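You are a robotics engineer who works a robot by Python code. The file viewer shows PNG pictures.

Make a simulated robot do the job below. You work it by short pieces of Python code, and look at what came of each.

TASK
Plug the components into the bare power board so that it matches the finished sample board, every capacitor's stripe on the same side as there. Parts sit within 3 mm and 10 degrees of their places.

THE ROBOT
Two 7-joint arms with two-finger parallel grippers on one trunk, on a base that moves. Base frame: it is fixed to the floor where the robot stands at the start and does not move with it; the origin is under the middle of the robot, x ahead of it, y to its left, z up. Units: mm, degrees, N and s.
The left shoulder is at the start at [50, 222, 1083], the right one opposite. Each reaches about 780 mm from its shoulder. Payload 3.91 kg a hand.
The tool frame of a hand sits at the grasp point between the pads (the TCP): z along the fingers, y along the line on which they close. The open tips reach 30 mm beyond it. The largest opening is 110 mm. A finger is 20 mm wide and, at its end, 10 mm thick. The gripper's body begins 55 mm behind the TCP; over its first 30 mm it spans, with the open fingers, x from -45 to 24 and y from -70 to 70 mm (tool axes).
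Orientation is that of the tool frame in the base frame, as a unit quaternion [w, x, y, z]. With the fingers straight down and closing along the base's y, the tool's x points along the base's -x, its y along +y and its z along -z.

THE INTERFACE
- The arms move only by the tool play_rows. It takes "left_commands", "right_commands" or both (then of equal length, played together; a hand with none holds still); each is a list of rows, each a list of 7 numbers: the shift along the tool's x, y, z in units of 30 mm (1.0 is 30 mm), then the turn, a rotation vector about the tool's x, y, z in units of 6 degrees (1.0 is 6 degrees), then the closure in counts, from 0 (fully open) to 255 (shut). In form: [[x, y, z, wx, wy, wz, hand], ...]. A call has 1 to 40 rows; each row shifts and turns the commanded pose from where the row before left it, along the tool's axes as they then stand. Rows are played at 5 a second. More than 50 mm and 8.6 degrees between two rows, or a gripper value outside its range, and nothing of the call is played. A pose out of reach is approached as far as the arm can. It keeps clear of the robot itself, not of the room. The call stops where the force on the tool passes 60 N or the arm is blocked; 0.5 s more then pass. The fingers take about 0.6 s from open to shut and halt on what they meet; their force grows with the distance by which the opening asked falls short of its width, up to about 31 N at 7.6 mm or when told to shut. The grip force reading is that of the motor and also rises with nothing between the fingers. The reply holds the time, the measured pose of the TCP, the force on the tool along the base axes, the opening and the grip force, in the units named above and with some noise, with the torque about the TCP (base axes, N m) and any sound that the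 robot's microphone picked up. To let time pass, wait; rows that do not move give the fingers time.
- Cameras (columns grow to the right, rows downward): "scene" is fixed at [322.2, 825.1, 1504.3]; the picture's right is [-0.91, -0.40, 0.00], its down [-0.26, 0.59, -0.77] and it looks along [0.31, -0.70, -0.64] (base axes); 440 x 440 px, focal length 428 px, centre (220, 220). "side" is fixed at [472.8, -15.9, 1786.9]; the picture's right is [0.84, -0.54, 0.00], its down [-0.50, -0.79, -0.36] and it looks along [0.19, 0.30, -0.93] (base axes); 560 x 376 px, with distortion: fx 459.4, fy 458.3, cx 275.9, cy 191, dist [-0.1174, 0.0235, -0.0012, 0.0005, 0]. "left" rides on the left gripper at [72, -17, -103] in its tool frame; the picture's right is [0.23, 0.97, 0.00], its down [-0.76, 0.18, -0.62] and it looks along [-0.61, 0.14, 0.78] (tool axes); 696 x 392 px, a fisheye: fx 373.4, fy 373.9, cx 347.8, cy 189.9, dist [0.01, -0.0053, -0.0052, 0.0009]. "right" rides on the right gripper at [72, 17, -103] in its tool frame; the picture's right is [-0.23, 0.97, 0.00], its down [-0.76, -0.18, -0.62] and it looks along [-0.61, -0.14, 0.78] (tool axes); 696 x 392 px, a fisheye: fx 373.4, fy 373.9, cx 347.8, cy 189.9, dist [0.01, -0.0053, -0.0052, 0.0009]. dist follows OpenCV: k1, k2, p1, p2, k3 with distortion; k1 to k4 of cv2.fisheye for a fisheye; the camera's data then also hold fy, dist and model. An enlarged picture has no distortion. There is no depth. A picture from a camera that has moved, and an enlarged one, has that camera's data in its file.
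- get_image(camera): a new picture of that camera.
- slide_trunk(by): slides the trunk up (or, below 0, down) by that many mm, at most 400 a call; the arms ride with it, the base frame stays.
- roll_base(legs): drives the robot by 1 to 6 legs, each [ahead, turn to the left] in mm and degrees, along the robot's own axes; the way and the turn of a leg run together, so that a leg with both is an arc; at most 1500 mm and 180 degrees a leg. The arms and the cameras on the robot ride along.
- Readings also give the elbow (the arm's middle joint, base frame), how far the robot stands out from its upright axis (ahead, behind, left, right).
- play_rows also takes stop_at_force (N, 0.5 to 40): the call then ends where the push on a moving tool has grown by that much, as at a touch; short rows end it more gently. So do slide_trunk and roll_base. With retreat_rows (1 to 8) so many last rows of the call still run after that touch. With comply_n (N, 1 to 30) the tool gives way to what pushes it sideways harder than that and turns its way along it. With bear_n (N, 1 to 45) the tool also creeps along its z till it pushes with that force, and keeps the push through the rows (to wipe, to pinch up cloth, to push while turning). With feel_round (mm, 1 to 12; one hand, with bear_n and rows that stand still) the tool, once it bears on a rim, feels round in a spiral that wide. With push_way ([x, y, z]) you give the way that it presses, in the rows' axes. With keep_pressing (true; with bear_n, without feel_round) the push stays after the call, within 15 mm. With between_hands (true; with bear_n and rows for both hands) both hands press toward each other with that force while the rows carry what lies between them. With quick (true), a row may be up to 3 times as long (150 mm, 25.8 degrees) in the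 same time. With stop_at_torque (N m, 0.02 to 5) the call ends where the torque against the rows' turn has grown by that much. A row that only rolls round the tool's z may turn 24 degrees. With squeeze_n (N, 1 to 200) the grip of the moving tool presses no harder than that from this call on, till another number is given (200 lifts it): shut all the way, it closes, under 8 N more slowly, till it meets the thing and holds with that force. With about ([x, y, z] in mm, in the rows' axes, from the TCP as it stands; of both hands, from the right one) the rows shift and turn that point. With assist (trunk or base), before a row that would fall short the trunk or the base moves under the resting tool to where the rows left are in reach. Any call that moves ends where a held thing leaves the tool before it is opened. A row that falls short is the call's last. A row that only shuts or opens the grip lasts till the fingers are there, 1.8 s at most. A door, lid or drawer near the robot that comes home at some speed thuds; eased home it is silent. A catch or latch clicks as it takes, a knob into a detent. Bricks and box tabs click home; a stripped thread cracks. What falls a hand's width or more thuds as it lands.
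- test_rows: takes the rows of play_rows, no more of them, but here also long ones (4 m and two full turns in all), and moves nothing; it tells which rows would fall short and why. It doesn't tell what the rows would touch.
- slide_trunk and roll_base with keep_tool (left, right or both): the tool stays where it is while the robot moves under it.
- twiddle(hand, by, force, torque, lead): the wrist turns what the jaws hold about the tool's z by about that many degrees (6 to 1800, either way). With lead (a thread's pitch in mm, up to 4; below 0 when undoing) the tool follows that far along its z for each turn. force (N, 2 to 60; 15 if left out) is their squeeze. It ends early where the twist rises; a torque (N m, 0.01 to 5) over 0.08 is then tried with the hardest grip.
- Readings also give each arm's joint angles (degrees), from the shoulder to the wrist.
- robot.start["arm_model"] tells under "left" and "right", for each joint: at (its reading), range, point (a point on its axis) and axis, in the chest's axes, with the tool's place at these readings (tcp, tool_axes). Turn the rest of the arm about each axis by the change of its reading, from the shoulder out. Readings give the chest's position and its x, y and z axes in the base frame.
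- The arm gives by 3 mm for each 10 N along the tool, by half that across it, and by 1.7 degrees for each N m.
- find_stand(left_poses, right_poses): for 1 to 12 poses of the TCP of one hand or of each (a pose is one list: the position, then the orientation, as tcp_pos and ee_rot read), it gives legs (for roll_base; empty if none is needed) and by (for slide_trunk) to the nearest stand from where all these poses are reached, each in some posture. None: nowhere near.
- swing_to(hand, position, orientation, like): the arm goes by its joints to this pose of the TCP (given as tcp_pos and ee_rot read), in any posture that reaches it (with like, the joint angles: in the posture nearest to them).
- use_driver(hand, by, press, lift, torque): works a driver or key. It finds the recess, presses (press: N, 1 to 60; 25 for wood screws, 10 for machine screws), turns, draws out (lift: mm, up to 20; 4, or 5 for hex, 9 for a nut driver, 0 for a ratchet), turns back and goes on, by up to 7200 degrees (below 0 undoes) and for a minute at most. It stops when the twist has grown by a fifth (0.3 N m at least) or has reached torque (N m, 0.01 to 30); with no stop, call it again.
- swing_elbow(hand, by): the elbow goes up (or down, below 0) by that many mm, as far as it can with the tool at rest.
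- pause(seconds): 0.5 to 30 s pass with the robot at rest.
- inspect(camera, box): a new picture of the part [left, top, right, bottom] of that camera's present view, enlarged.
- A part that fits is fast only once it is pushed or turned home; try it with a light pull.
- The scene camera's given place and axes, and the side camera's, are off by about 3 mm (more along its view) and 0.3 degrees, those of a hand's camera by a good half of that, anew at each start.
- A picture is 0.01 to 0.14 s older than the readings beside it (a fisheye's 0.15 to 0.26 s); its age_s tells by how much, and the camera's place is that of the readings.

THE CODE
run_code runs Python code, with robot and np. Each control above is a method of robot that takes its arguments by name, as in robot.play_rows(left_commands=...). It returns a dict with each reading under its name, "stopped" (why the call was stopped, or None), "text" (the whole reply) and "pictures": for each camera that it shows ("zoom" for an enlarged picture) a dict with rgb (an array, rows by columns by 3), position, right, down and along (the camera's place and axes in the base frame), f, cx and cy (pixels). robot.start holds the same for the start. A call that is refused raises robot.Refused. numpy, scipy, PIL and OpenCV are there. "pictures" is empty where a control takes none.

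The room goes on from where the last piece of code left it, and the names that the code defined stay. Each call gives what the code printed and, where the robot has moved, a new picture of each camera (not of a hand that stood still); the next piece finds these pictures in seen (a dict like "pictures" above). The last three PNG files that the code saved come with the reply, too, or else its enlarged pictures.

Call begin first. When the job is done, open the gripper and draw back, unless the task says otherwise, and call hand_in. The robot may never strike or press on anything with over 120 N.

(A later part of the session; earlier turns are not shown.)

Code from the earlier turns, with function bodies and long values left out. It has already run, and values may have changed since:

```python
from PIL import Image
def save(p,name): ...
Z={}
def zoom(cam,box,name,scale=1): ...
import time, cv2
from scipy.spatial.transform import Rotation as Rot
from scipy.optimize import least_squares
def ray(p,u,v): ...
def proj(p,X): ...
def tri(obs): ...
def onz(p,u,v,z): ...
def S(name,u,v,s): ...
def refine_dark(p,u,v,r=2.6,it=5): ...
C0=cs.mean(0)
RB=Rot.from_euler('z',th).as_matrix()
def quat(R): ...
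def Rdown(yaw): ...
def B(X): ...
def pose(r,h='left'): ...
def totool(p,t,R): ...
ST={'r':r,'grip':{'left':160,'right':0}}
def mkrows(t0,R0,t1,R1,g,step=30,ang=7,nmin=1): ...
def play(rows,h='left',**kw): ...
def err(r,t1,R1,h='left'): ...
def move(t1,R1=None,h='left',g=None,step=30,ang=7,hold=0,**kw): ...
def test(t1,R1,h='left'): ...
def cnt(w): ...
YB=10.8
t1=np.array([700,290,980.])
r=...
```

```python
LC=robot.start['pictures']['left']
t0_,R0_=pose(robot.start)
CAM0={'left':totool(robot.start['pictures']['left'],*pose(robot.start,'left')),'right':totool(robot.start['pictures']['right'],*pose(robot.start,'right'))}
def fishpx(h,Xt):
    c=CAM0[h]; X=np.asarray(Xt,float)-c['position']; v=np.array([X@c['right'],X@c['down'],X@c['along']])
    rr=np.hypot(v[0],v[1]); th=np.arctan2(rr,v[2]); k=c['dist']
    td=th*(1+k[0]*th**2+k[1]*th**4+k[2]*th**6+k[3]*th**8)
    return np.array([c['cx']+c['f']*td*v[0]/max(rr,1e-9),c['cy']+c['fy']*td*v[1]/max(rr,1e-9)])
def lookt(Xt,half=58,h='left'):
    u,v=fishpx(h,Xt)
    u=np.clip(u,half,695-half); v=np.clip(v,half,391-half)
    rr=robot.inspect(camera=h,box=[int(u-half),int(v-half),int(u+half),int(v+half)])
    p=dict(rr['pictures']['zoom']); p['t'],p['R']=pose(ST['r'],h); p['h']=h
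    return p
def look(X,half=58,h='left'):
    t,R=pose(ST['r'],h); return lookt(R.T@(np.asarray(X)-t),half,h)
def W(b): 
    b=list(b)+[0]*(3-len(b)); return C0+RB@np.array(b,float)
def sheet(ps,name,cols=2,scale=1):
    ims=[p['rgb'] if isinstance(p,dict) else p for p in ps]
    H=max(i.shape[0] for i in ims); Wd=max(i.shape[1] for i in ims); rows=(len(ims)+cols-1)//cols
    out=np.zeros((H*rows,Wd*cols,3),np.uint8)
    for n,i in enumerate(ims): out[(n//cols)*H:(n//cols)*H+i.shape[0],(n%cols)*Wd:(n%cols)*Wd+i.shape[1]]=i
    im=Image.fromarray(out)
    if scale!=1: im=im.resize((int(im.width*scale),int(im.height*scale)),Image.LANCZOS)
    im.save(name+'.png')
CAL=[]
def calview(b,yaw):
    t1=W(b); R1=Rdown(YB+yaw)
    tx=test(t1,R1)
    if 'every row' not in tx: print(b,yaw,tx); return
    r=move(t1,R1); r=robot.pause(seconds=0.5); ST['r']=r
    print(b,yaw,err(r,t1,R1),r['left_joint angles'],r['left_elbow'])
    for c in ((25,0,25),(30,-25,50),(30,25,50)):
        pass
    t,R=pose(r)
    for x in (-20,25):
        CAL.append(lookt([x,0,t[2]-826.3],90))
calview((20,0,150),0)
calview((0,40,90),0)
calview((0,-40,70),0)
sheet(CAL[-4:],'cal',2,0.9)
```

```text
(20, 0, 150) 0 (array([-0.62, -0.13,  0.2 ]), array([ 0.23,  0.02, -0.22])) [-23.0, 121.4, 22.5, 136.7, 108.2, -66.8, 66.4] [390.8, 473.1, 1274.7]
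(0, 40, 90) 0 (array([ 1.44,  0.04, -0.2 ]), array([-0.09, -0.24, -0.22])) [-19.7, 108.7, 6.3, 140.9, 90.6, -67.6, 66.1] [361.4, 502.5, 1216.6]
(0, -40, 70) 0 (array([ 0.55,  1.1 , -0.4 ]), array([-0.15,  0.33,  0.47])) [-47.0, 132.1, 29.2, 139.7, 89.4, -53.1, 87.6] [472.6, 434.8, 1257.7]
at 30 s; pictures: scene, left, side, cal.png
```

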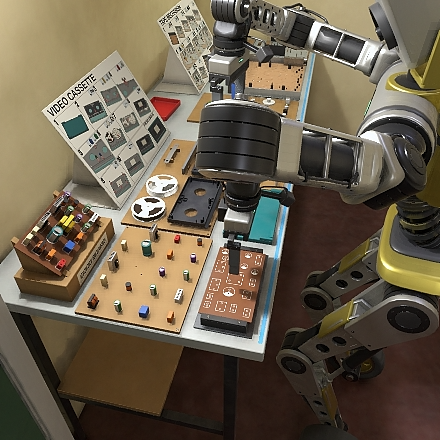

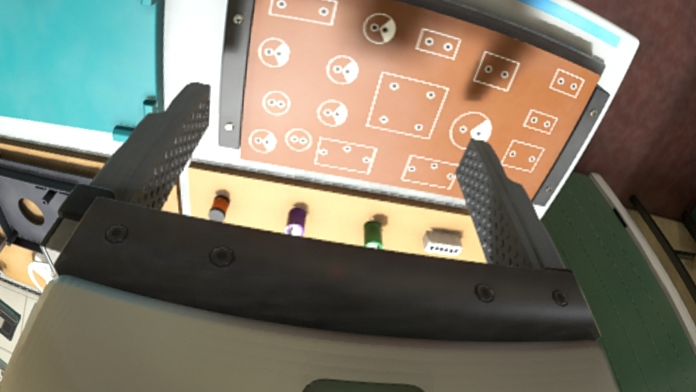

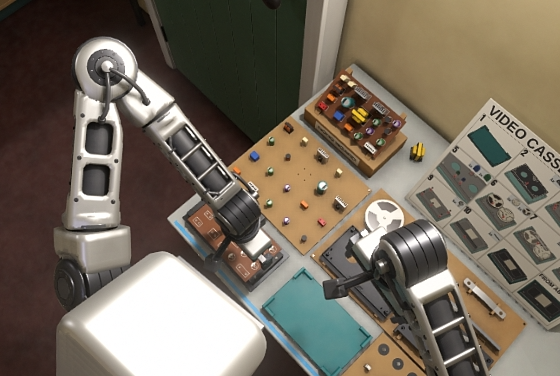

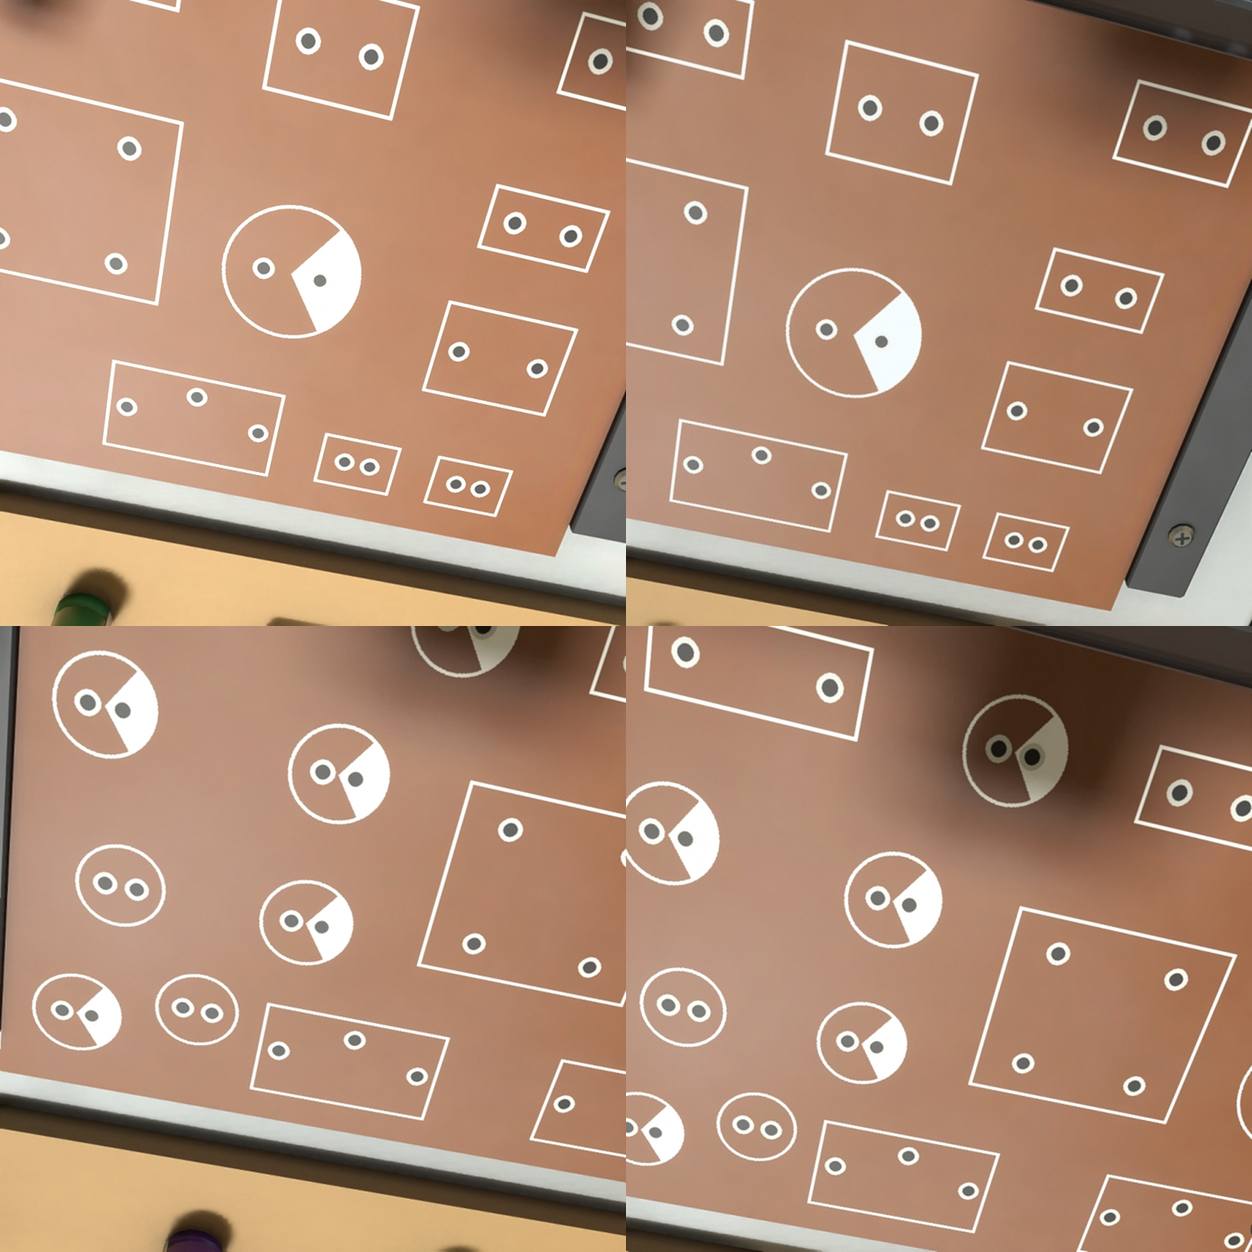

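```python
r=robot.slide_trunk(by=80); ST['r']=r; print(r['left_tcp_pos'],r['chest position'])
calview((0,0,90),45)
calview((0,20,80),90)
calview((0,0,90),0)
calview((0,0,80),-90)
calview((-10,0,80),-180)
print(ST['r']['text'])
```

```text
[546.9, 217.8, 977.4] [259.5, 0.6, 1211.1]
(0, 0, 90) 45 (array([-0.46,  1.17,  0.6 ]), array([ 0.05, -0.1 , -0.15])) [-55.7, 124.4, 22.1, 136.7, 74.2, -50.5, 131.4] [466.3, 462.3, 1292.7]
(0, 20, 80) 90 (array([ 1.14, -0.1 ,  0.2 ]), array([ 0.34, -0.13,  0.  ])) [-57.0, 115.3, 22.1, 135.8, 71.7, -54.4, 169.5] [435.1, 486.5, 1267.2]
(0, 0, 90) 0 (array([-0.56, -1.13, -1.3 ]), array([-0.37,  0.31,  0.02])) [-52.0, 129.4, 16.7, 137.0, 74.3, -45.2, 88.5] [475.4, 447.8, 1313.4]
(0, 0, 80) -90 (array([1.14, 1.07, 0.2 ]), array([ 0.4 ,  0.12, -0.32])) [-53.8, 133.3, 14.7, 135.9, 72.0, -40.5, 2.0] [491.1, 434.5, 1318.6]
(-10, 0, 80) -180 (array([-0.98, -0.73,  0.1 ]), array([-0.23, -0.02,  0.13])) [-52.9, 135.2, 12.9, 137.5, 70.1, -39.3, -85.1] [493.1, 427.2, 1323.4]
t: 46.3
left_tcp_pos: [529.7, 256.3, 906.2]
left_ee_rot: [-0.002, 0.996, 0.093, 0.0]
left_wrist_force: [0.5, 0.0, 0.2]
left_mean force: [-0.36, -0.25, 0.21]
left_ft_torque: [0.01, -0.01, 0.01]
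left_width: 110.4
left_grip_force: 0.0
left_joint angles: [-52.9, 135.2, 12.9, 137.5, 70.1, -39.3, -85.1]
left_elbow: [493.1, 427.2, 1323.4]
right_tcp_pos: [664.0, 2.8, 1178.4]
right_ee_rot: [0.0, 0.001, 1.0, 0.001]
right_wrist_force: [-0.1, 0.7, 0.0]
right_mean force: [0.2, -0.08, -0.05]
right_ft_torque: [0.03, -0.01, -0.03]
right_width: 110.0
right_grip_force: 0.0
right_joint angles: [98.9, 10.3, -70.6, 88.1, -81.3, 111.0, -99.2]
right_elbow: [601.2, -255.4, 1262.7]
trunk travel left (down, up): [-453.0, 29.0]
robot x, y, heading: [258.3, 0.2, -0.1]
stands out: [449.0, 293.0, 501.0, 321.0]
chest position: [259.4, -0.5, 1209.8]
chest axes: [[1.0, -0.0017, 0.0], [0.0017, 1.0, 0.0], [0.0, 0.0, 1.0]]
at 46 s; pictures: scene, right, left, side, 112_zoom.png, 116_zoom.png, 117_zoom.png
```

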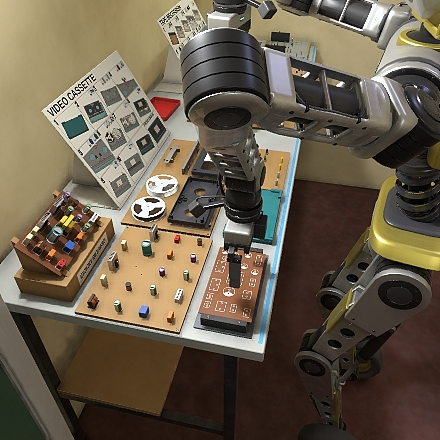

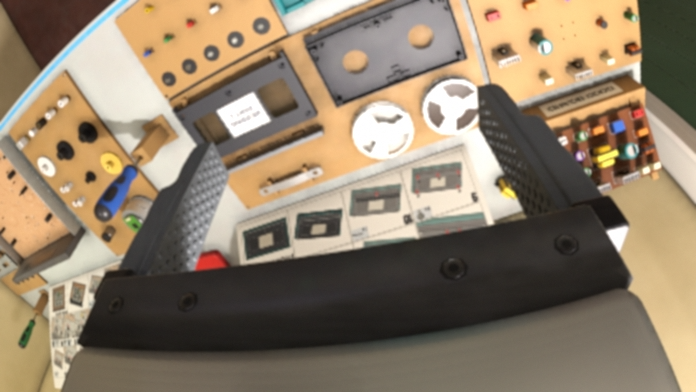

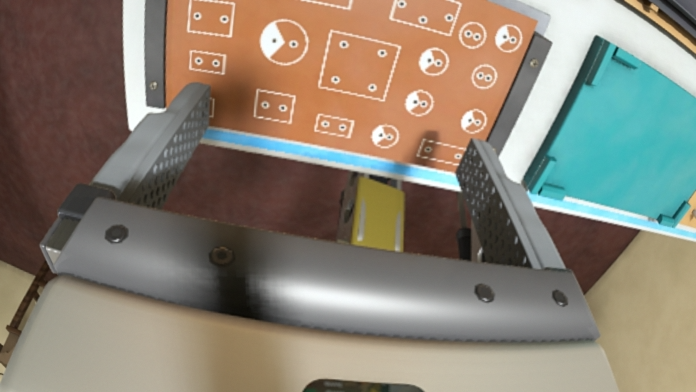

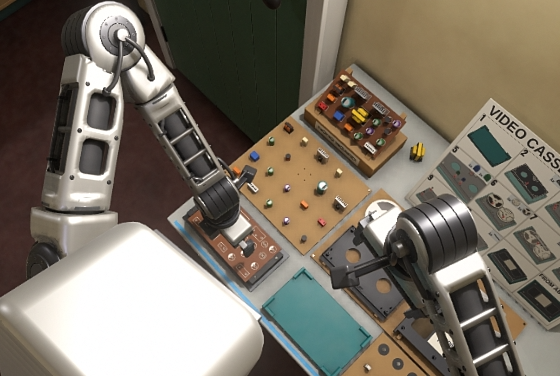

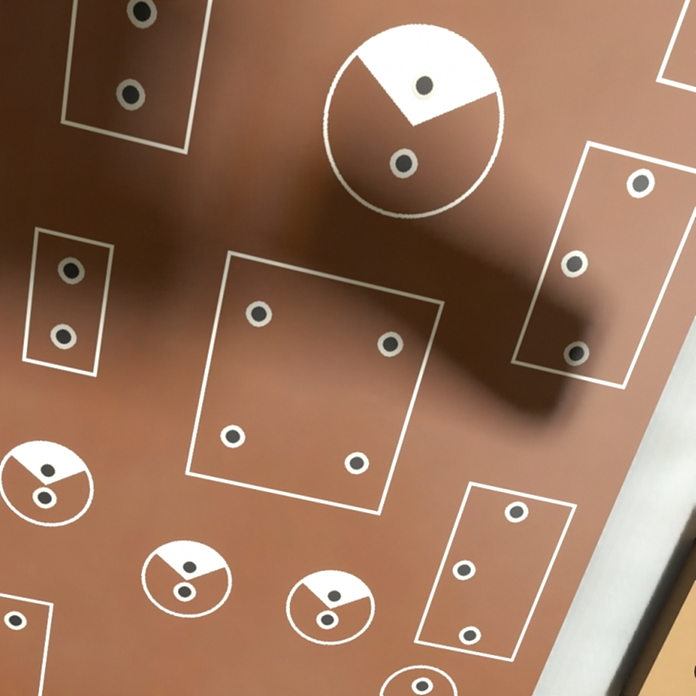

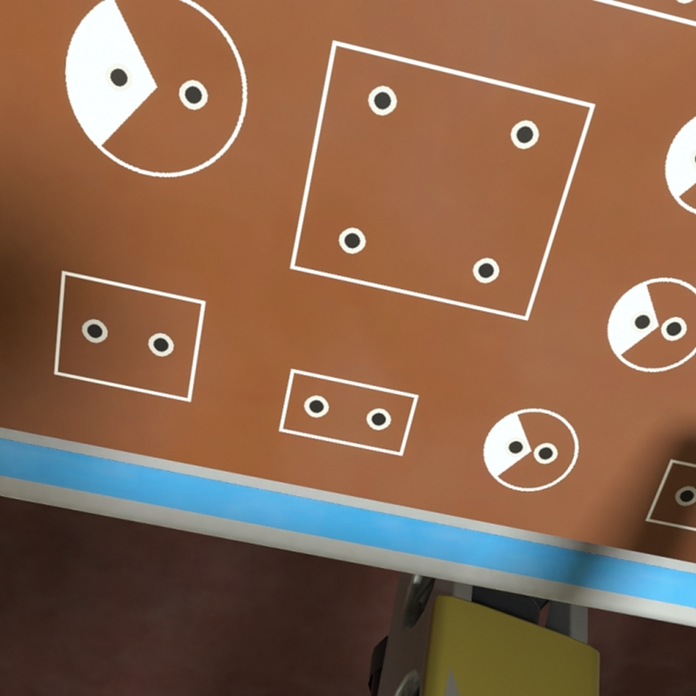

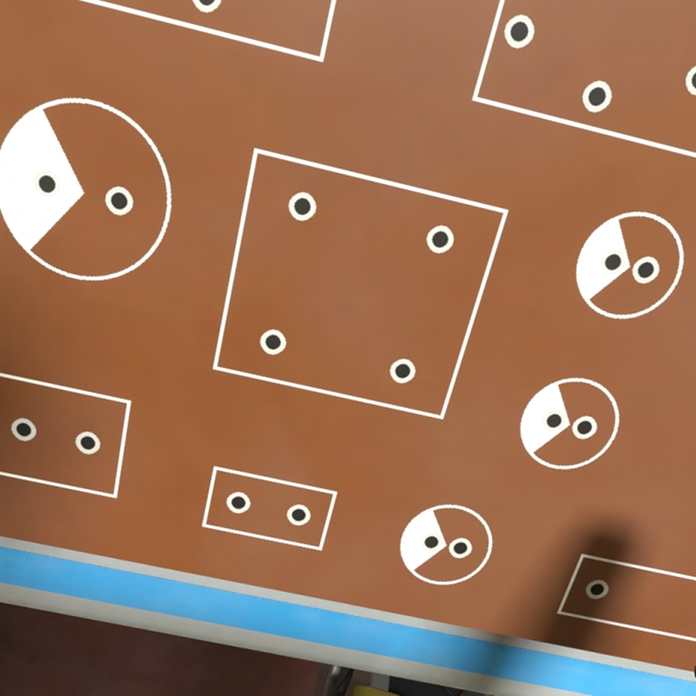

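```python
SLOT={'red':(-40,75),'orA':(-12.5,70),'choke':(12.5,70),'crA':(40,72.5),'crB':(40,50),'hsA':(37.5,17.5),'hsB':(37.5,-35),'teal':(5,30),'blue':(-32.5,30),'orB':(-37.5,-5),'T':(0,-10),
'g1':(-37.5,-35),'p1':(-12.5,-47.5),'g2':(12.5,-47.5),'i1':(32.5,-62.5),'p2':(37.5,-82.5),'i2':(12.5,-77.5),'g3':(-15,-82.5),'white':(-40,-72.5)}
def two(d): return [(0,d/2),(0,-d/2)]
PINS={'red':two(10),'orA':two(10),'orB':two(10),'choke':two(15),'crA':two(5),'crB':two(5),'hsA':[(0,12.5),(-5,0),(0,-12.5)],'hsB':[(0,12.5),(-5,0),(0,-12.5)],'teal':two(10),'blue':two(10),
'T':[(10,10),(-10,10),(10,-10),(-10,-10)],'white':two(20)}
for k in ('g1','g2','g3','p1','p2','i1','i2'): PINS[k]=two(5)
HB=np.array([[SLOT[k][0]+a,SLOT[k][1]+b,0] for k in SLOT for a,b in PINS[k]]); HK=[k for k in SLOT for _ in PINS[k]]
BC=W((0,0.45,0)); BR=RB.copy()
def W(b):
    b=np.array(b,float)
    if b.shape[-1]==2: b=np.append(b,0)
    return BC+b@BR.T
def B(X): return (np.asarray(X)-BC)@BR
def camR(p): 
    M=np.stack([p['right'],p['down'],p['along']],1); u,s,vt=np.linalg.svd(M); return u@vt
def rect(p,x0,x1,y0,y1,z=0,s=10):
    # board-frame top view: rows = -x (far side up), cols = -y
    xs=np.arange(x1,x0,-1/s); ys=np.arange(y1,y0,-1/s)
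    Y,X=np.meshgrid(ys,xs); P=W(np.stack([X,Y,np.full_like(X,z)],-1))
    uv=proj(p,P).astype(np.float32)
    return cv2.remap(p['rgb'],uv[...,0],uv[...,1],cv2.INTER_CUBIC)
yy,xx=np.mgrid[-19:20,-19:20]; rr_=np.hypot(xx,yy)/10
TPL=(np.clip((rr_-1.1)*5+.5,0,1)).astype(np.float32); MSK=(rr_<1.75).astype(np.float32)
from scipy.ndimage import maximum_filter
def detect(p,thr=0.85):
    im=rect(p,-55,55,-98,98); g=im[...,2].astype(np.float32)+np.random.rand(*im.shape[:2]).astype(np.float32)
    m=cv2.matchTemplate(g,TPL,cv2.TM_CCOEFF_NORMED,mask=MSK); m=np.nan_to_num(m,nan=0,posinf=0,neginf=0)
    valid=cv2.erode((im.sum(-1)>0).astype(np.uint8),np.ones((45,45),np.uint8))[19:-19,19:-19]>0
    ii=np.argwhere((m==maximum_filter(m,15))&(m>thr)&valid); out=[]
    for i,j in ii:
        if i<1 or j<1 or i>=m.shape[0]-1 or j>=m.shape[1]-1: continue
        di=.5*(m[i-1,j]-m[i+1,j])/(m[i-1,j]-2*m[i,j]+m[i+1,j]); dj=.5*(m[i,j-1]-m[i,j+1])/(m[i,j-1]-2*m[i,j]+m[i,j+1])
        out.append([55-(i+di+19)/10,98-(j+dj+19)/10,0])
    out=np.array(out).reshape(-1,3)
    if len(out)==0: return np.zeros(0,int),np.zeros((0,2)),None
    D=(out[:,None]-HB[None])[...,:2]; cand=D[np.linalg.norm(D,axis=-1)<8]
    if len(cand)==0: return np.zeros(0,int),np.zeros((0,2)),None
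    sc=[(np.linalg.norm(D-c,axis=-1).min(1)<1.0).sum()-.01*np.linalg.norm(c) for c in cand]; c=cand[np.argmax(sc)]
    d=np.linalg.norm(D-c,axis=-1); ok=d.min(1)<1.3; idx=d.argmin(1)[ok]
    return idx,proj(p,W(out[ok])),(out[ok]-HB[idx]).mean(0)[:2]
for p in CAL:
    p['idx'],p['uv'],off=detect(p); print(len(p['idx']),off, p['R'].T@(p['position']-p['t']))
def corr(p,d):
    q=dict(p); Rc=camR(p); q['position']=p['position']+Rc@d[:3]; R2=Rc@Rot.from_rotvec(d[3:6]).as_matrix()
    q['right'],q['down'],q['along']=R2.T; return q
def res(x):
    Rb=BR@Rot.from_rotvec(x[9:12]).as_matrix(); c=BC+x[6:9]; o=[]
    for p in CAL: o.append(((proj(corr(p,x[:6]),c+HB[p['idx']]@Rb.T)-p['uv'])/p['f']*200).ravel())
    return np.concatenate(o)
s=least_squares(res,np.zeros(12),x_scale=[1,1,1,.01,.01,.01]*2); x=s.x
print(x[:3],np.degrees(x[3:6]),x[6:9],np.degrees(x[9:12]),np.sqrt(np.mean(s.fun**2)))
i=0
for p in CAL:
    n=2*len(p['idx']); e=s.fun[i:i+n].reshape(-1,2); i+=n; print(e.mean(0),e.std(0))
```

```text
18 [3.22 1.83] [  73.39  -16.07 -102.61]
20 [3.23 1.66] [  73.39  -16.07 -102.61]
18 [3.83 3.1 ] [  71.39  -14.86 -102.87]
20 [3.88 3.07] [  71.39  -14.86 -102.87]
19 [2.36 1.53] [  72.1   -16.89 -103.67]
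23 [2.57 1.51] [  72.1   -16.89 -103.67]
21 [5.56 3.42] [  71.61  -15.47 -102.49]
18 [5.61 3.45] [  71.61  -15.47 -102.49]
20 [5.06 5.88] [  70.16  -17.12 -102.68]
16 [5.15 6.16] [  70.16  -17.12 -102.68]
17 [2.83 1.86] [  72.81  -15.9  -101.77]
17 [2.81 1.04] [  72.81  -15.9  -101.77]
23 [0.21 5.44] [  73.71  -15.66 -101.54]
19 [0.09 4.93] [  73.71  -15.66 -101.54]
3 [ 1.83 -1.26] [  72.6   -18.79 -101.7 ]
3 [ 1.87 -1.21] [  72.6   -18.79 -101.7 ]
[  -2.16 -140.94  169.7 ] [-0.7   1.24 -0.11] [   1.72    4.57 -223.17] [ 0.91 -0.31  0.59] 0.8463663983465187
[0.29 0.43] [0.1  0.08]
[0.24 0.44] [0.13 0.08]
[-1.24  0.12] [0.06 0.06]
[-1.22  0.16] [0.09 0.08]
[0.67 0.18] [0.28 0.22]
[0.69 0.4 ] [0.27 0.32]
[ 0.21 -0.79] [0.13 0.2 ]
[ 0.22 -0.8 ] [0.13 0.18]
[0.18 0.15] [0.13 0.25]
[0.3  0.11] [0.11 0.19]
[ 0.16 -0.92] [0.17 0.2 ]
[ 0.33 -0.73] [0.15 0.24]
[0.34 0.36] [0.18 0.5 ]
[0.46 0.9 ] [0.18 0.47]
[-5.62 -1.11] [0.41 0.14]
[-5.58 -1.06] [0.42 0.14]
at 46 s; pictures: none, as the robot has not moved
```

```python
CT={'left':[np.array([72,-17,-103.]),Rot.from_matrix([p['R'].T@camR(p) for p in CAL]).mean().as_matrix()]}
for p in CAL[::2]: print(np.degrees(Rot.from_matrix(CT['left'][1].T@p['R'].T@camR(p)).as_rotvec()))
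def cam(p,ct=None):
    c,Rc=ct if ct is not None else CT[p['h']]
    q=dict(p); q['position']=p['t']+p['R']@c; q['right'],q['down'],q['along']=(p['R']@Rc).T; return q
def fitcal():
    for p in CAL:
        p['idx'],p['uv'],off=detect(cam(p)); print(len(p['idx']),off,end=' | ')
    def un(x): return [CT['left'][0]+x[:3],CT['left'][1]@Rot.from_rotvec(x[3:6]).as_matrix()],BC+x[6:9],BR@Rot.from_rotvec(x[9:12]).as_matrix()
    def res(x):
        ct,c,Rb=un(x); o=[]
        for p in CAL: o.append(((proj(cam(p,ct),c+HB[p['idx']]@Rb.T)-p['uv'])/p['f']*200).ravel())
        o.append(x[:3]*0.1); o.append(x[6:9]*.1)
        return np.concatenate(o)
    s=least_squares(res,np.zeros(12),x_scale=[1,1,1,.01,.01,.01]*2,loss='soft_l1',f_scale=.5); x=s.x
    print(); print(x[:3],np.degrees(x[3:6]),x[6:9],np.degrees(x[9:12]),np.sqrt(np.mean(s.fun**2)))
    i=0
    for p in CAL:
        n=2*len(p['idx']); e=s.fun[i:i+n].reshape(-1,2); i+=n; print(e.mean(0),e.std(0))
    return un(x)
ct,c,Rb=fitcal()
```

```text
[-0.    0.01  0.09]
[ 0.02 -0.07  0.05]
[0.08 0.05 0.03]
[-0.15  0.11 -0.05]
[-0.08  0.03 -0.01]
[-0.01 -0.12 -0.07]
[0.22 0.02 0.04]
[-0.08 -0.03 -0.08]
18 [4.79 0.73] | 20 [4.78 0.58] | 18 [3.33 1.19] | 20 [3.37 1.16] | 19 [2.48 1.26] | 23 [2.73 1.23] | 20 [6.41 1.82] | 19 [6.49 1.99] | 20 [5.07 3.9 ] | 16 [5.15 4.17] | 19 [3.95 1.16] | 22 [4.06 0.96] | 26 [-0.9   1.82] | 21 [-0.93  1.68] | 14 [0.9  7.08] | 19 [0.84 7.27] | 
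[ -0.33   4.02 -67.84] [ 0.95 -0.37  0.55] [ 1.45  4.07 63.12] [-0.43  0.48 -0.77] 0.591433174432082
[-0.09 -0.05] [0.08 0.01]
[-0.13 -0.05] [0.1  0.02]
[-0.36  0.18] [0.07 0.02]
[-0.33  0.22] [0.07 0.03]
[-0.39  0.25] [0.08 0.09]
[-0.41  0.23] [0.09 0.13]
[ 1.59 -0.2 ] [0.11 0.16]
[ 1.61 -0.24] [0.11 0.15]
[-0.04  0.26] [0.08 0.17]
[-0.05  0.31] [0.06 0.12]
[ 0.07 -0.1 ] [0.07 0.04]
[ 0.06 -0.1 ] [0.08 0.04]
[ 0.15 -0.26] [0.12 0.22]
[ 0.22 -0.35] [0.15 0.15]
[ 0.04 -0.02] [0.18 0.15]
[0.03 0.05] [0.2  0.18]
at 46 s; pictures: none, as the robot has not moved
```

```python
def pnp(p):
    q0=cam(p)
    def f(x): return (proj(corr(q0,x),W(HB[p['idx']]))-p['uv']).ravel()
    s=least_squares(f,np.zeros(6),x_scale=[1,1,1,.01,.01,.01]); return corr(q0,s.x),np.sqrt(np.mean(s.fun**2))
def pnp2(ps):
    def f(x): return np.concatenate([(proj(corr(cam(p),x),W(HB[p['idx']]))-p['uv']).ravel() for p in ps])
    s=least_squares(f,np.zeros(6),x_scale=[1,1,1,.01,.01,.01]); return corr(cam(ps[0]),s.x),np.sqrt(np.mean(s.fun**2))
for i in range(0,len(CAL),2):
    p=CAL[i]; q,e=pnp2(CAL[i:i+2]); q0=cam(p)
    dR=camR(q)@camR(q0).T; dRg=camR(q)@camR(p).T
    print(i,round(e,2),'dpos',q['position']-q0['position'],'drot',np.degrees(Rot.from_matrix(dR).as_rotvec()),'| given: dpos',q['position']-p['position'],np.degrees(Rot.from_matrix(dRg).as_rotvec()))
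```

```text
0 0.04 dpos [-5.34 -2.54  2.7 ] drot [0.13 0.   0.06] | given: dpos [-3.8  -3.18  3.09] [ 0.07 -0.02  0.12]
2 0.13 dpos [-4.26 -2.96  3.37] drot [0.13 0.04 0.05] | given: dpos [-4.45 -5.17  3.5 ] [0.16 0.03 0.13]
4 0.12 dpos [-3.4  -3.02  3.54] drot [0.15 0.13 0.21] | given: dpos [-3.29 -3.11  2.87] [0.13 0.03 0.2 ]
6 0.09 dpos [-5.42 -5.31  3.38] drot [0.19 0.26 0.2 ] | given: dpos [-4.37 -6.48  3.89] [0.04 0.26 0.09]
8 0.15 dpos [-2.85 -6.27  3.36] drot [-0.04  0.19  0.15] | given: dpos [-2.62 -8.11  3.68] [-0.11  0.15  0.12]
10 0.04 dpos [-4.92 -2.83  2.87] drot [ 0.11 -0.    0.07] | given: dpos [-3.93 -3.77  4.1 ] [0.23 0.07 0.1 ]
12 0.16 dpos [ 0.54 -1.6   2.56] drot [ 0.33 -0.08  0.01] | given: dpos [-0.44 -3.52  4.03] [ 0.12 -0.13  0.04]
14 0.21 dpos [ 1.22 -6.11  2.26] drot [-0.16 -0.03  0.11] | given: dpos [ 0.97 -7.99  3.55] [-0.2  -0.13  0.06]
at 46 s; pictures: none, as the robot has not moved
```

```python
Q=[(CAL[i],pnp2(CAL[i:i+2])[0]) for i in range(0,len(CAL),2)]
def res(x):
    ct=[CT['left'][0]+np.array([x[0],x[1],0]),CT['left'][1]@Rot.from_rotvec(x[2:5]).as_matrix()]
    Rb=BR@Rot.from_rotvec(x[8:11]).as_matrix(); c=BC+x[5:8]; o=[]
    for p,q in Q:
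        pos=c+Rb@B(q['position']); Rc=Rb@BR.T@camR(q); q0=cam(p,ct)
        tt=pos-Rc@ct[1].T@(ct[0]-np.array([0,0,40.]))
        o.append(tt-(p['t']+p['R']@np.array([0,0,40.]))); o.append(np.degrees(Rot.from_matrix(Rc@camR(q0).T).as_rotvec())*5)
    return np.concatenate(o)
s=least_squares(res,np.zeros(11)); x=s.x
print(x[:2],np.degrees(x[2:5]),x[5:8],np.degrees(x[8:11])); print(s.fun.reshape(-1,6))
CT['left']=[CT['left'][0]+np.array([x[0],x[1],0]),CT['left'][1]@Rot.from_rotvec(x[2:5]).as_matrix()]
BC=BC+x[5:8]; YB=np.degrees(np.arctan2((BR@Rot.from_rotvec(x[8:11]).as_matrix())[1,0],(BR@Rot.from_rotvec(x[8:11]).as_matrix())[0,0])); BR=Rot.from_euler('z',YB,degrees=True).as_matrix()
print(CT['left'],BC,YB)
r=move(W((0,-10,70)),Rdown(YB-90),g=255)
r=move(W((0,-10,40)),Rdown(YB),g=255); print(r['left_tcp_pos'])
r=move(W((0,-10,26)),Rdown(YB),step=0.6,stop_at_force=2); print(r['text'])
r=robot.pause(seconds=0.6); ST['r']=r; print(r['left_tcp_pos'],r['left_mean force'])
pT=lookt([0,0,30],80); pT['idx'],pT['uv'],off=detect(cam(pT)); print(len(pT['idx']),off)
q,e=pnp(pT); print(e,B(q['position']),B(cam(pT)['position']))
sheet([pT],'t',1,1.3)
r=move(W((0,-10,60)),Rdown(YB))
```

```text
[2.48 2.44] [0.02 0.04 0.2 ] [ 1.72  4.18 -3.02] [-0.05 -0.   -0.24]
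[[-0.66 -0.05 -0.22 -0.3  -0.43 -0.26]
 [ 0.49 -0.4   0.35 -0.27 -0.24 -0.3 ]
 [ 0.69 -0.33  0.51 -0.17  0.21  0.51]
 [-1.03  0.17  0.49  0.52  0.5   0.49]
 [ 0.37  0.8   0.38 -0.06  0.24  0.22]
 [-0.25 -0.35 -0.06 -0.39 -0.45 -0.17]
 [ 0.36  0.43 -0.78  1.02  0.22 -0.47]
 [ 0.03 -0.28 -0.68 -0.38  0.17 -0.  ]]
[array([  74.48,  -14.56, -103.  ]), array([[ 0.23, -0.76, -0.61],
       [ 0.97,  0.17,  0.14],
       [-0.  , -0.62,  0.78]])] [540.18 262.08 823.28] 10.71605694516615
[542.5, 252.5, 864.0]
STOPPED: stopped in row 16 (left hand): the force on the tool changed by as much as was asked; the commanded pose now lies on the row's line, as far along as the tool got
t: 56.1
left_tcp_pos: [541.5, 251.3, 856.2]
left_ee_rot: [0.001, -0.09, 0.996, 0.0]
left_wrist_force: [-0.8, -0.3, 1.2]
left_ft_torque: [-0.02, 0.0, 0.01]
left_width: 0.3
left_grip_force: 24.0
left_joint angles: [-66.4, 138.9, 16.7, 129.7, 61.3, -36.0, 101.9]
left_elbow: [526.8, 412.8, 1284.7]
right_tcp_pos: [664.0, 2.8, 1178.8]
right_ee_rot: [0.0, 0.001, 1.0, 0.001]
right_wrist_force: [-0.1, 0.0, 0.3]
right_ft_torque: [0.0, -0.02, 0.0]
right_width: 110.0
right_grip_force: 0.1
right_joint angles: [98.9, 10.4, -70.7, 88.1, -81.4, 110.9, -99.1]
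right_elbow: [601.8, -259.9, 1261.8]
left joints allow a turn about the tool's z of: [280.0, -70.0]
trunk travel left (down, up): [-453.0, 30.0]
robot x, y, heading: [258.3, 0.2, -0.1]
stands out: [449.0, 293.0, 486.0, 321.0]
chest position: [260.3, -0.7, 1211.9]
chest axes: [[1.0, -0.0017, 0.0], [0.0017, 1.0, 0.0], [0.0, 0.0, 1.0]]
stopped in row 16 (left hand): the force on the tool changed by as much as was asked; the commanded pose now lies on the row's line, as far along as the tool got
[541.5, 251.3, 856.2] [0.05, 0.08, -0.08]
3 [ 0.21 -0.22]
3.784821341514199e-13 [-75.75 -24.82 135.26] [-75.48 -24.87 135.77]
at 57 s; pictures: scene, left, side, t.png
```

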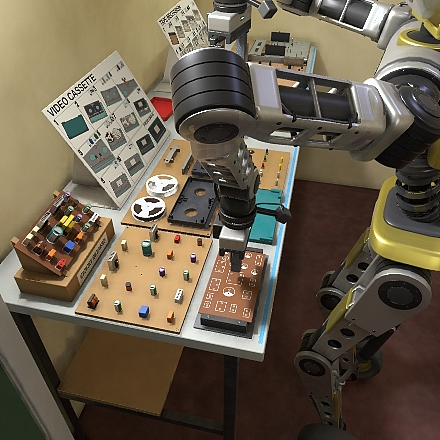

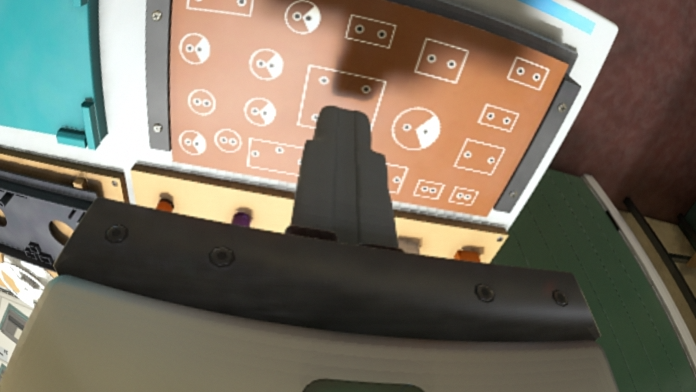

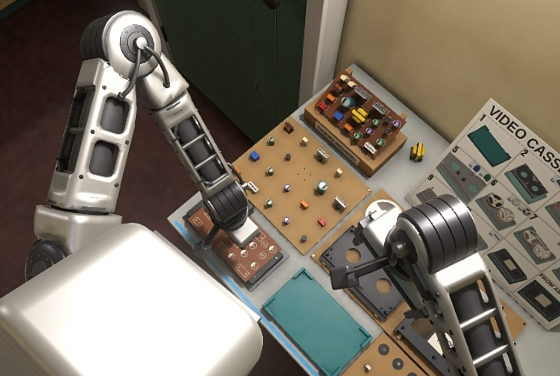

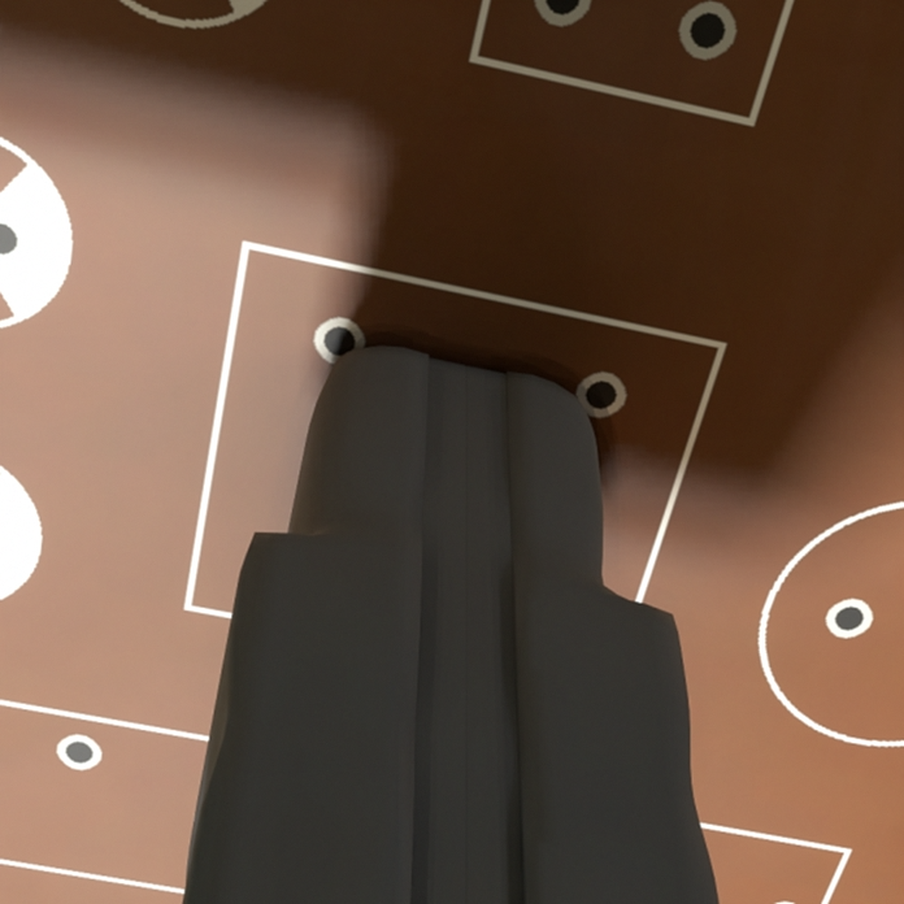

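```python
def stepw(d,h='left',hold=3,g=None,**kw):
    t,R=pose(ST['r'],h); dd=R.T@np.array(d,float)/30
    if g is None: g=ST['grip'][h]
    return play([[*map(float,dd),0,0,0,g]]+[[0,0,0,0,0,0,g]]*hold,h,**kw)
def F(r,h='left'): return np.array(r.get(h+'_mean force',r[h+'_wrist_force']))
r=move(W((0,-10,35)),Rdown(YB),step=8)
for i in range(14):
    r=stepw([0,0,-.7]); print(B(r['left_tcp_pos']),F(r))
    if F(r)[2]>4: break
pT=lookt([0,0,30],130); pT['idx'],pT['uv'],off=detect(cam(pT),.75); print(len(pT['idx']),off)
q,e=pnp(pT); print(e,B(q['position']),B(cam(pT)['position']))
sheet([pT],'t',1,1.3)
r=move(W((0,-10,80)),Rdown(YB))
```

```text
[ 1.73 -9.27 35.22] [ 0.    0.25 -0.03]
[  1.02 -10.86  35.02] [-0.09 -0.26  0.34]
[ 1.2  -8.86 33.42] [0.07 0.   0.27]
[  1.31 -10.41  33.12] [0.19 0.03 0.37]
[  1.23 -10.29  33.32] [-0.04  0.08 -0.09]
[  1.23 -10.29  33.12] [0.19 0.18 2.36]
[  1.11 -10.37  33.02] [-0.9   0.95  6.75]
22 [-0.   -0.35]
0.03093054602422573 [-72.82 -24.17 136.01] [-73.22 -24.59 136.16]
at 66 s; pictures: scene, left, side, t.png
```

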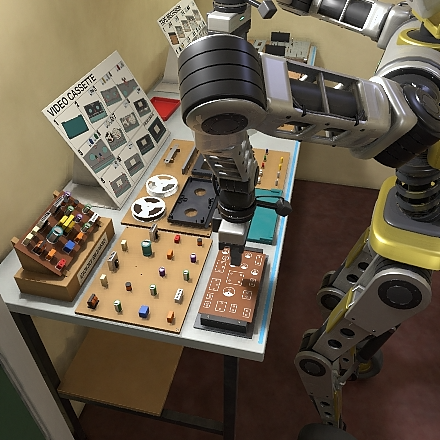

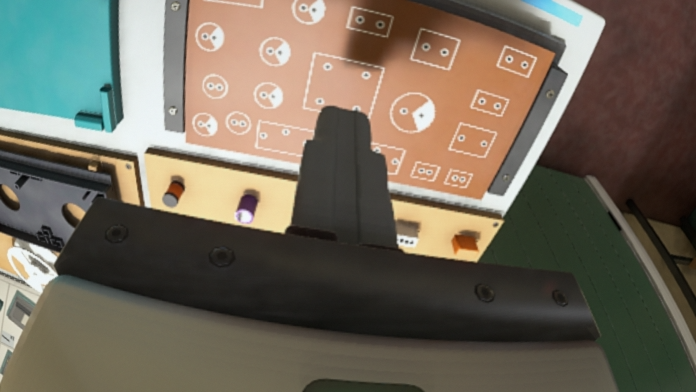

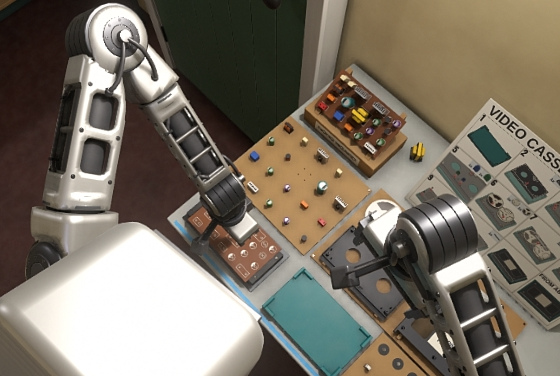

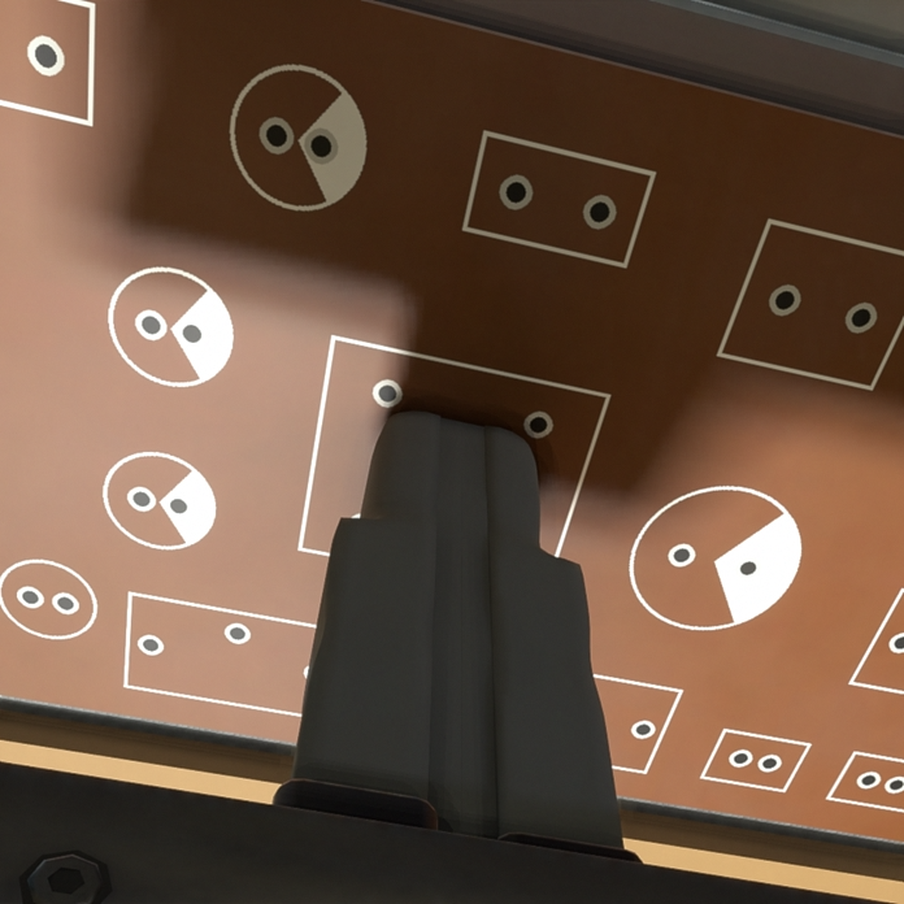

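```python
BC[2]+=3.05; CT['left'][0][2]-=3.05; print(BC,CT['left'][0])
def settle(s=0.5):
    r=robot.pause(seconds=s); ST['r']=r; return r
def pnpm(ps,thr=.8):
    for p in ps: p['idx'],p['uv'],off=detect(cam(p),thr)
    use=[p for p in ps if len(p['idx'])]
    n=sum(len(p['idx']) for p in use)
    if n<5: return None,n,None
    def f(x): return np.concatenate([(proj(corr(cam(p),x),W(HB[p['idx']]))-p['uv']).ravel() for p in use])
    s=least_squares(f,np.zeros(6),x_scale=[1,1,1,.01,.01,.01],loss='soft_l1',f_scale=.3)
    return s.x,n,np.sqrt(np.mean(s.fun**2))
VW=[]
def cardview(b,targets,yaw=0):
    move(W(b),Rdown(YB+yaw),g=0); settle()
    ps=[look(W((10,y,0)),90) for y in (-40,40)]
    x,n,e=pnpm(ps); print(b,n,e,x)
    out=[]
    for tg in targets:
        p=look(W(tg),75); q=cam(p) if x is None else corr(cam(p),x); out.append(q)
    return out
V1=cardview((70,0,150),[(133,-82,-10),(133,0,-10),(133,82,-10),(240,-82,-10),(240,0,-10),(240,82,-10)])
sheet(V1,'v1',3,.8)
```

```text
[540.18 262.08 826.33] [  74.48  -14.56 -106.05]
(70, 0, 150) 11 0.08810212795440121 [-0.9  -0.75 -0.47 -0.   -0.   -0.  ]
at 67 s; pictures: scene, left, side, v1.png
```

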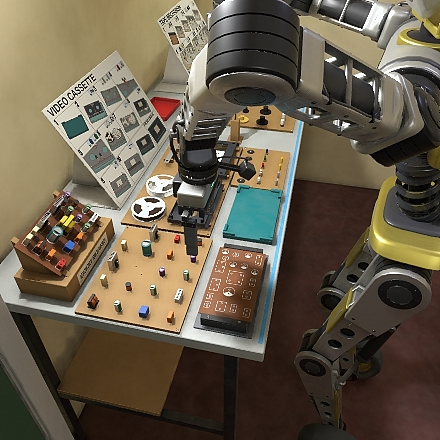

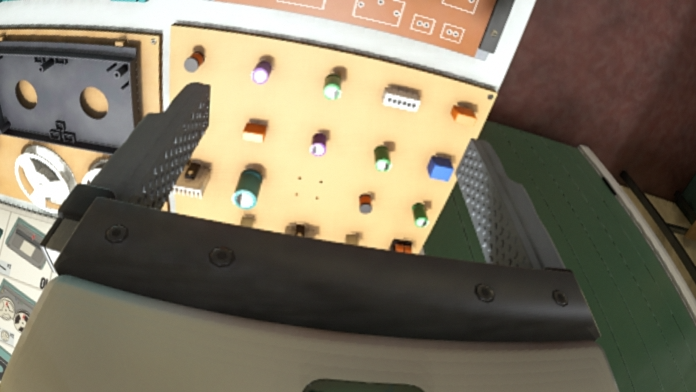

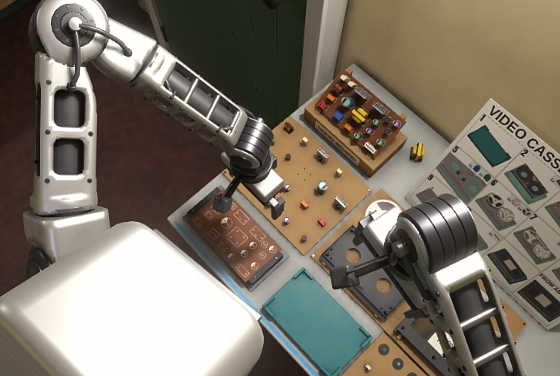

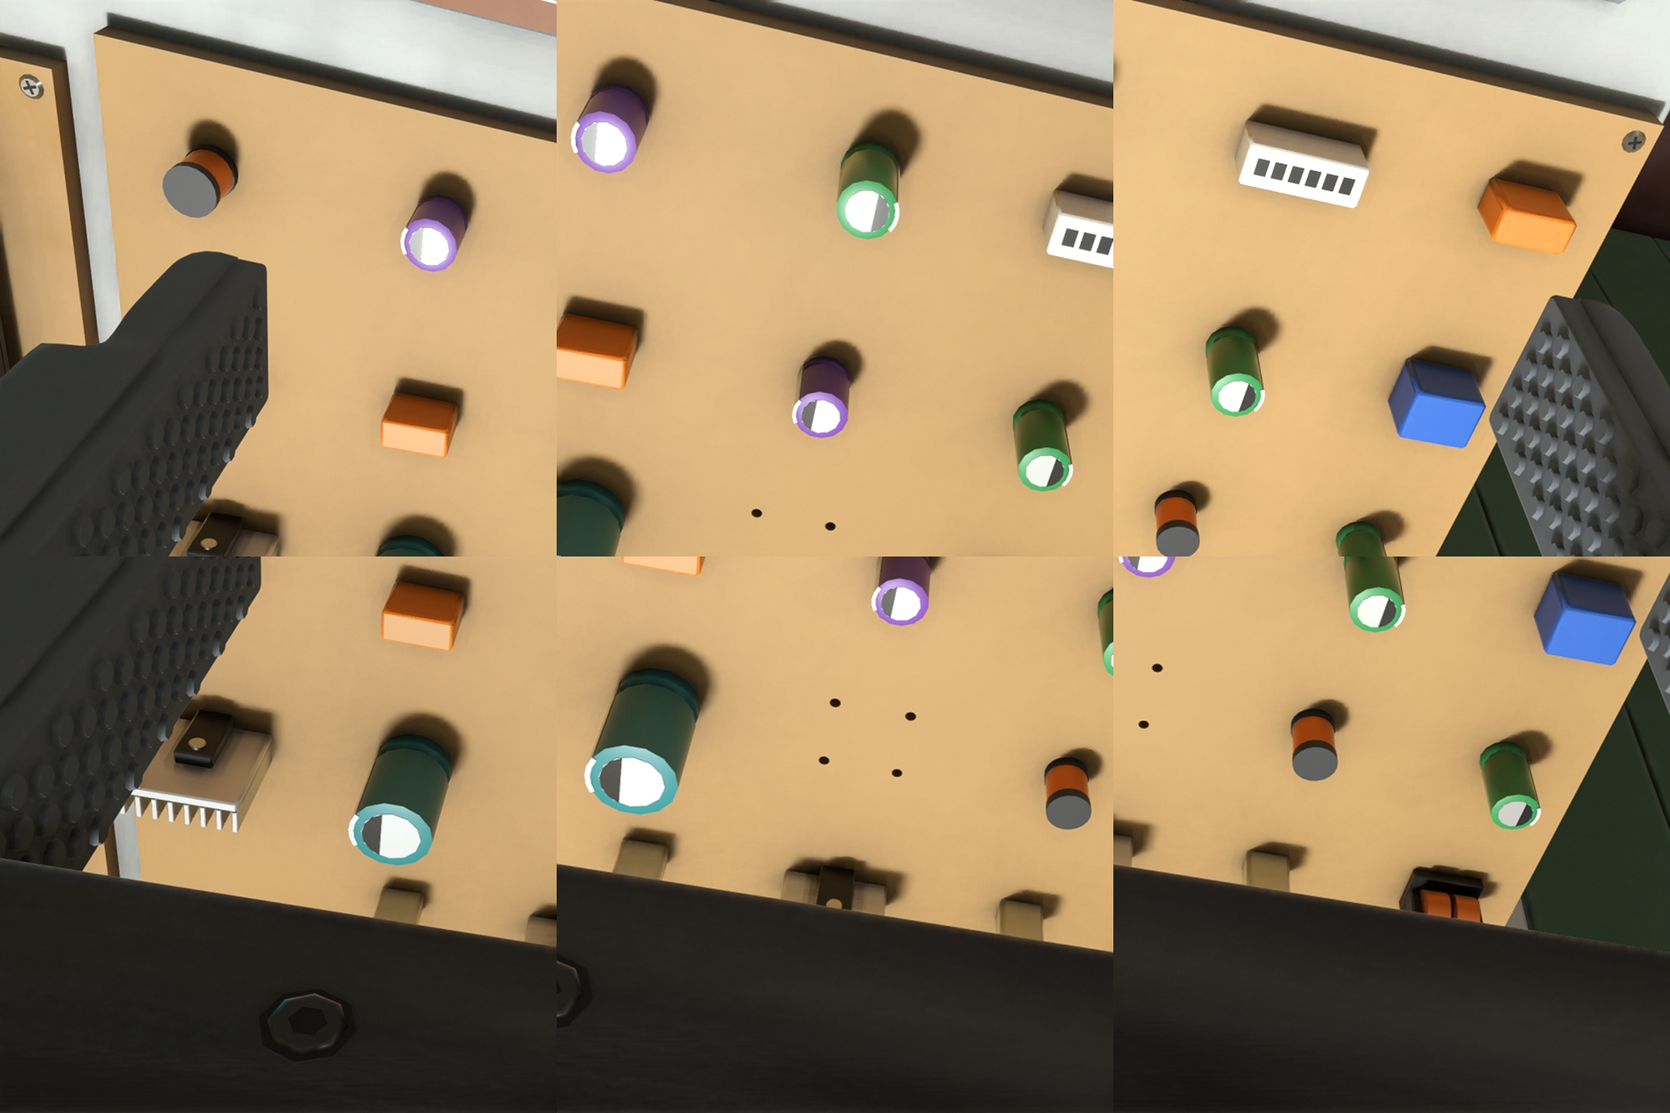

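```python
def blob(p,u,v,r=10):
    g=p['rgb'][int(v)-r:int(v)+r+1,int(u)-r:int(u)+r+1].astype(float).mean(-1)
    w=np.clip((np.median(g)*0.8-g),0,None); Y,X=np.mgrid[int(v)-r:int(v)+r+1,int(u)-r:int(u)+r+1]
    return (w*X).sum()/w.sum(),(w*Y).sum()/w.sum()
uv=[blob(V1[4],(u-557)/.8,(v-557)/.8,14) for u,v in [(835,703),(911,716),(824,760),(897,773)]]
for z in (-18.2,-19,-20):
    print(z,np.array([B(onz(V1[4],u,v,BC[2]+z))[:2] for u,v in uv]).ravel())
uvs=[blob(Z['c1'],(u+.5)/2.5-.5,(v+.5)/2.5-.5,5) for u,v in [(1111,671),(1052,614),(1172,618),(1112,561)]]
# fixed cameras tied to the board
def tie(p):
    p['idx'],p['uv'],off=detect(p,.7)
    def f(x): return np.concatenate([(proj(corr(p,x),W(HB[p['idx']]))-p['uv']).ravel()/.2,x[:3]/4,x[3:]/.006])
    s=least_squares(f,np.zeros(6),x_scale=[1,1,1,.01,.01,.01],loss='soft_l1'); print(len(p['idx']),off,s.x[:3],np.degrees(s.x[3:]),np.std(s.fun[:-6])*.2); return s.x
FX={'side':tie(Z['b_side']),'scene':tie(Z['b_scene'])}
for a,b in zip(uv,uvs):
    X,e=tri([(V1[4],*a),(corr(Z['c1'],FX['side']),*b)]); print(B(X),e)
```

```text
-18.2 [205.1   -9.93 205.1   10.09 225.12  -9.93 225.14  10.07]
-19 [205.72  -9.91 205.72  10.16 225.8   -9.92 225.81  10.15]
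-20 [206.49  -9.89 206.49  10.26 226.64  -9.89 226.66  10.25]
36 [-2.4  -3.78] [-0.99  1.    2.04] [0.27 0.03 0.27] 0.044261957694916004
3 [-0.99 -3.34] [-1.09  1.47  1.91] [-0.08 -0.01  0.19] 0.031037242590103944
[205.34  -9.91 -18.49] [0.02, 0.02]
[205.31  10.12 -18.45] [0.02, 0.02]
[225.39  -9.9  -18.49] [0.03, 0.03]
[225.46  10.15 -18.55] [0.04, 0.04]
at 67 s; pictures: none, as the robot has not moved
```

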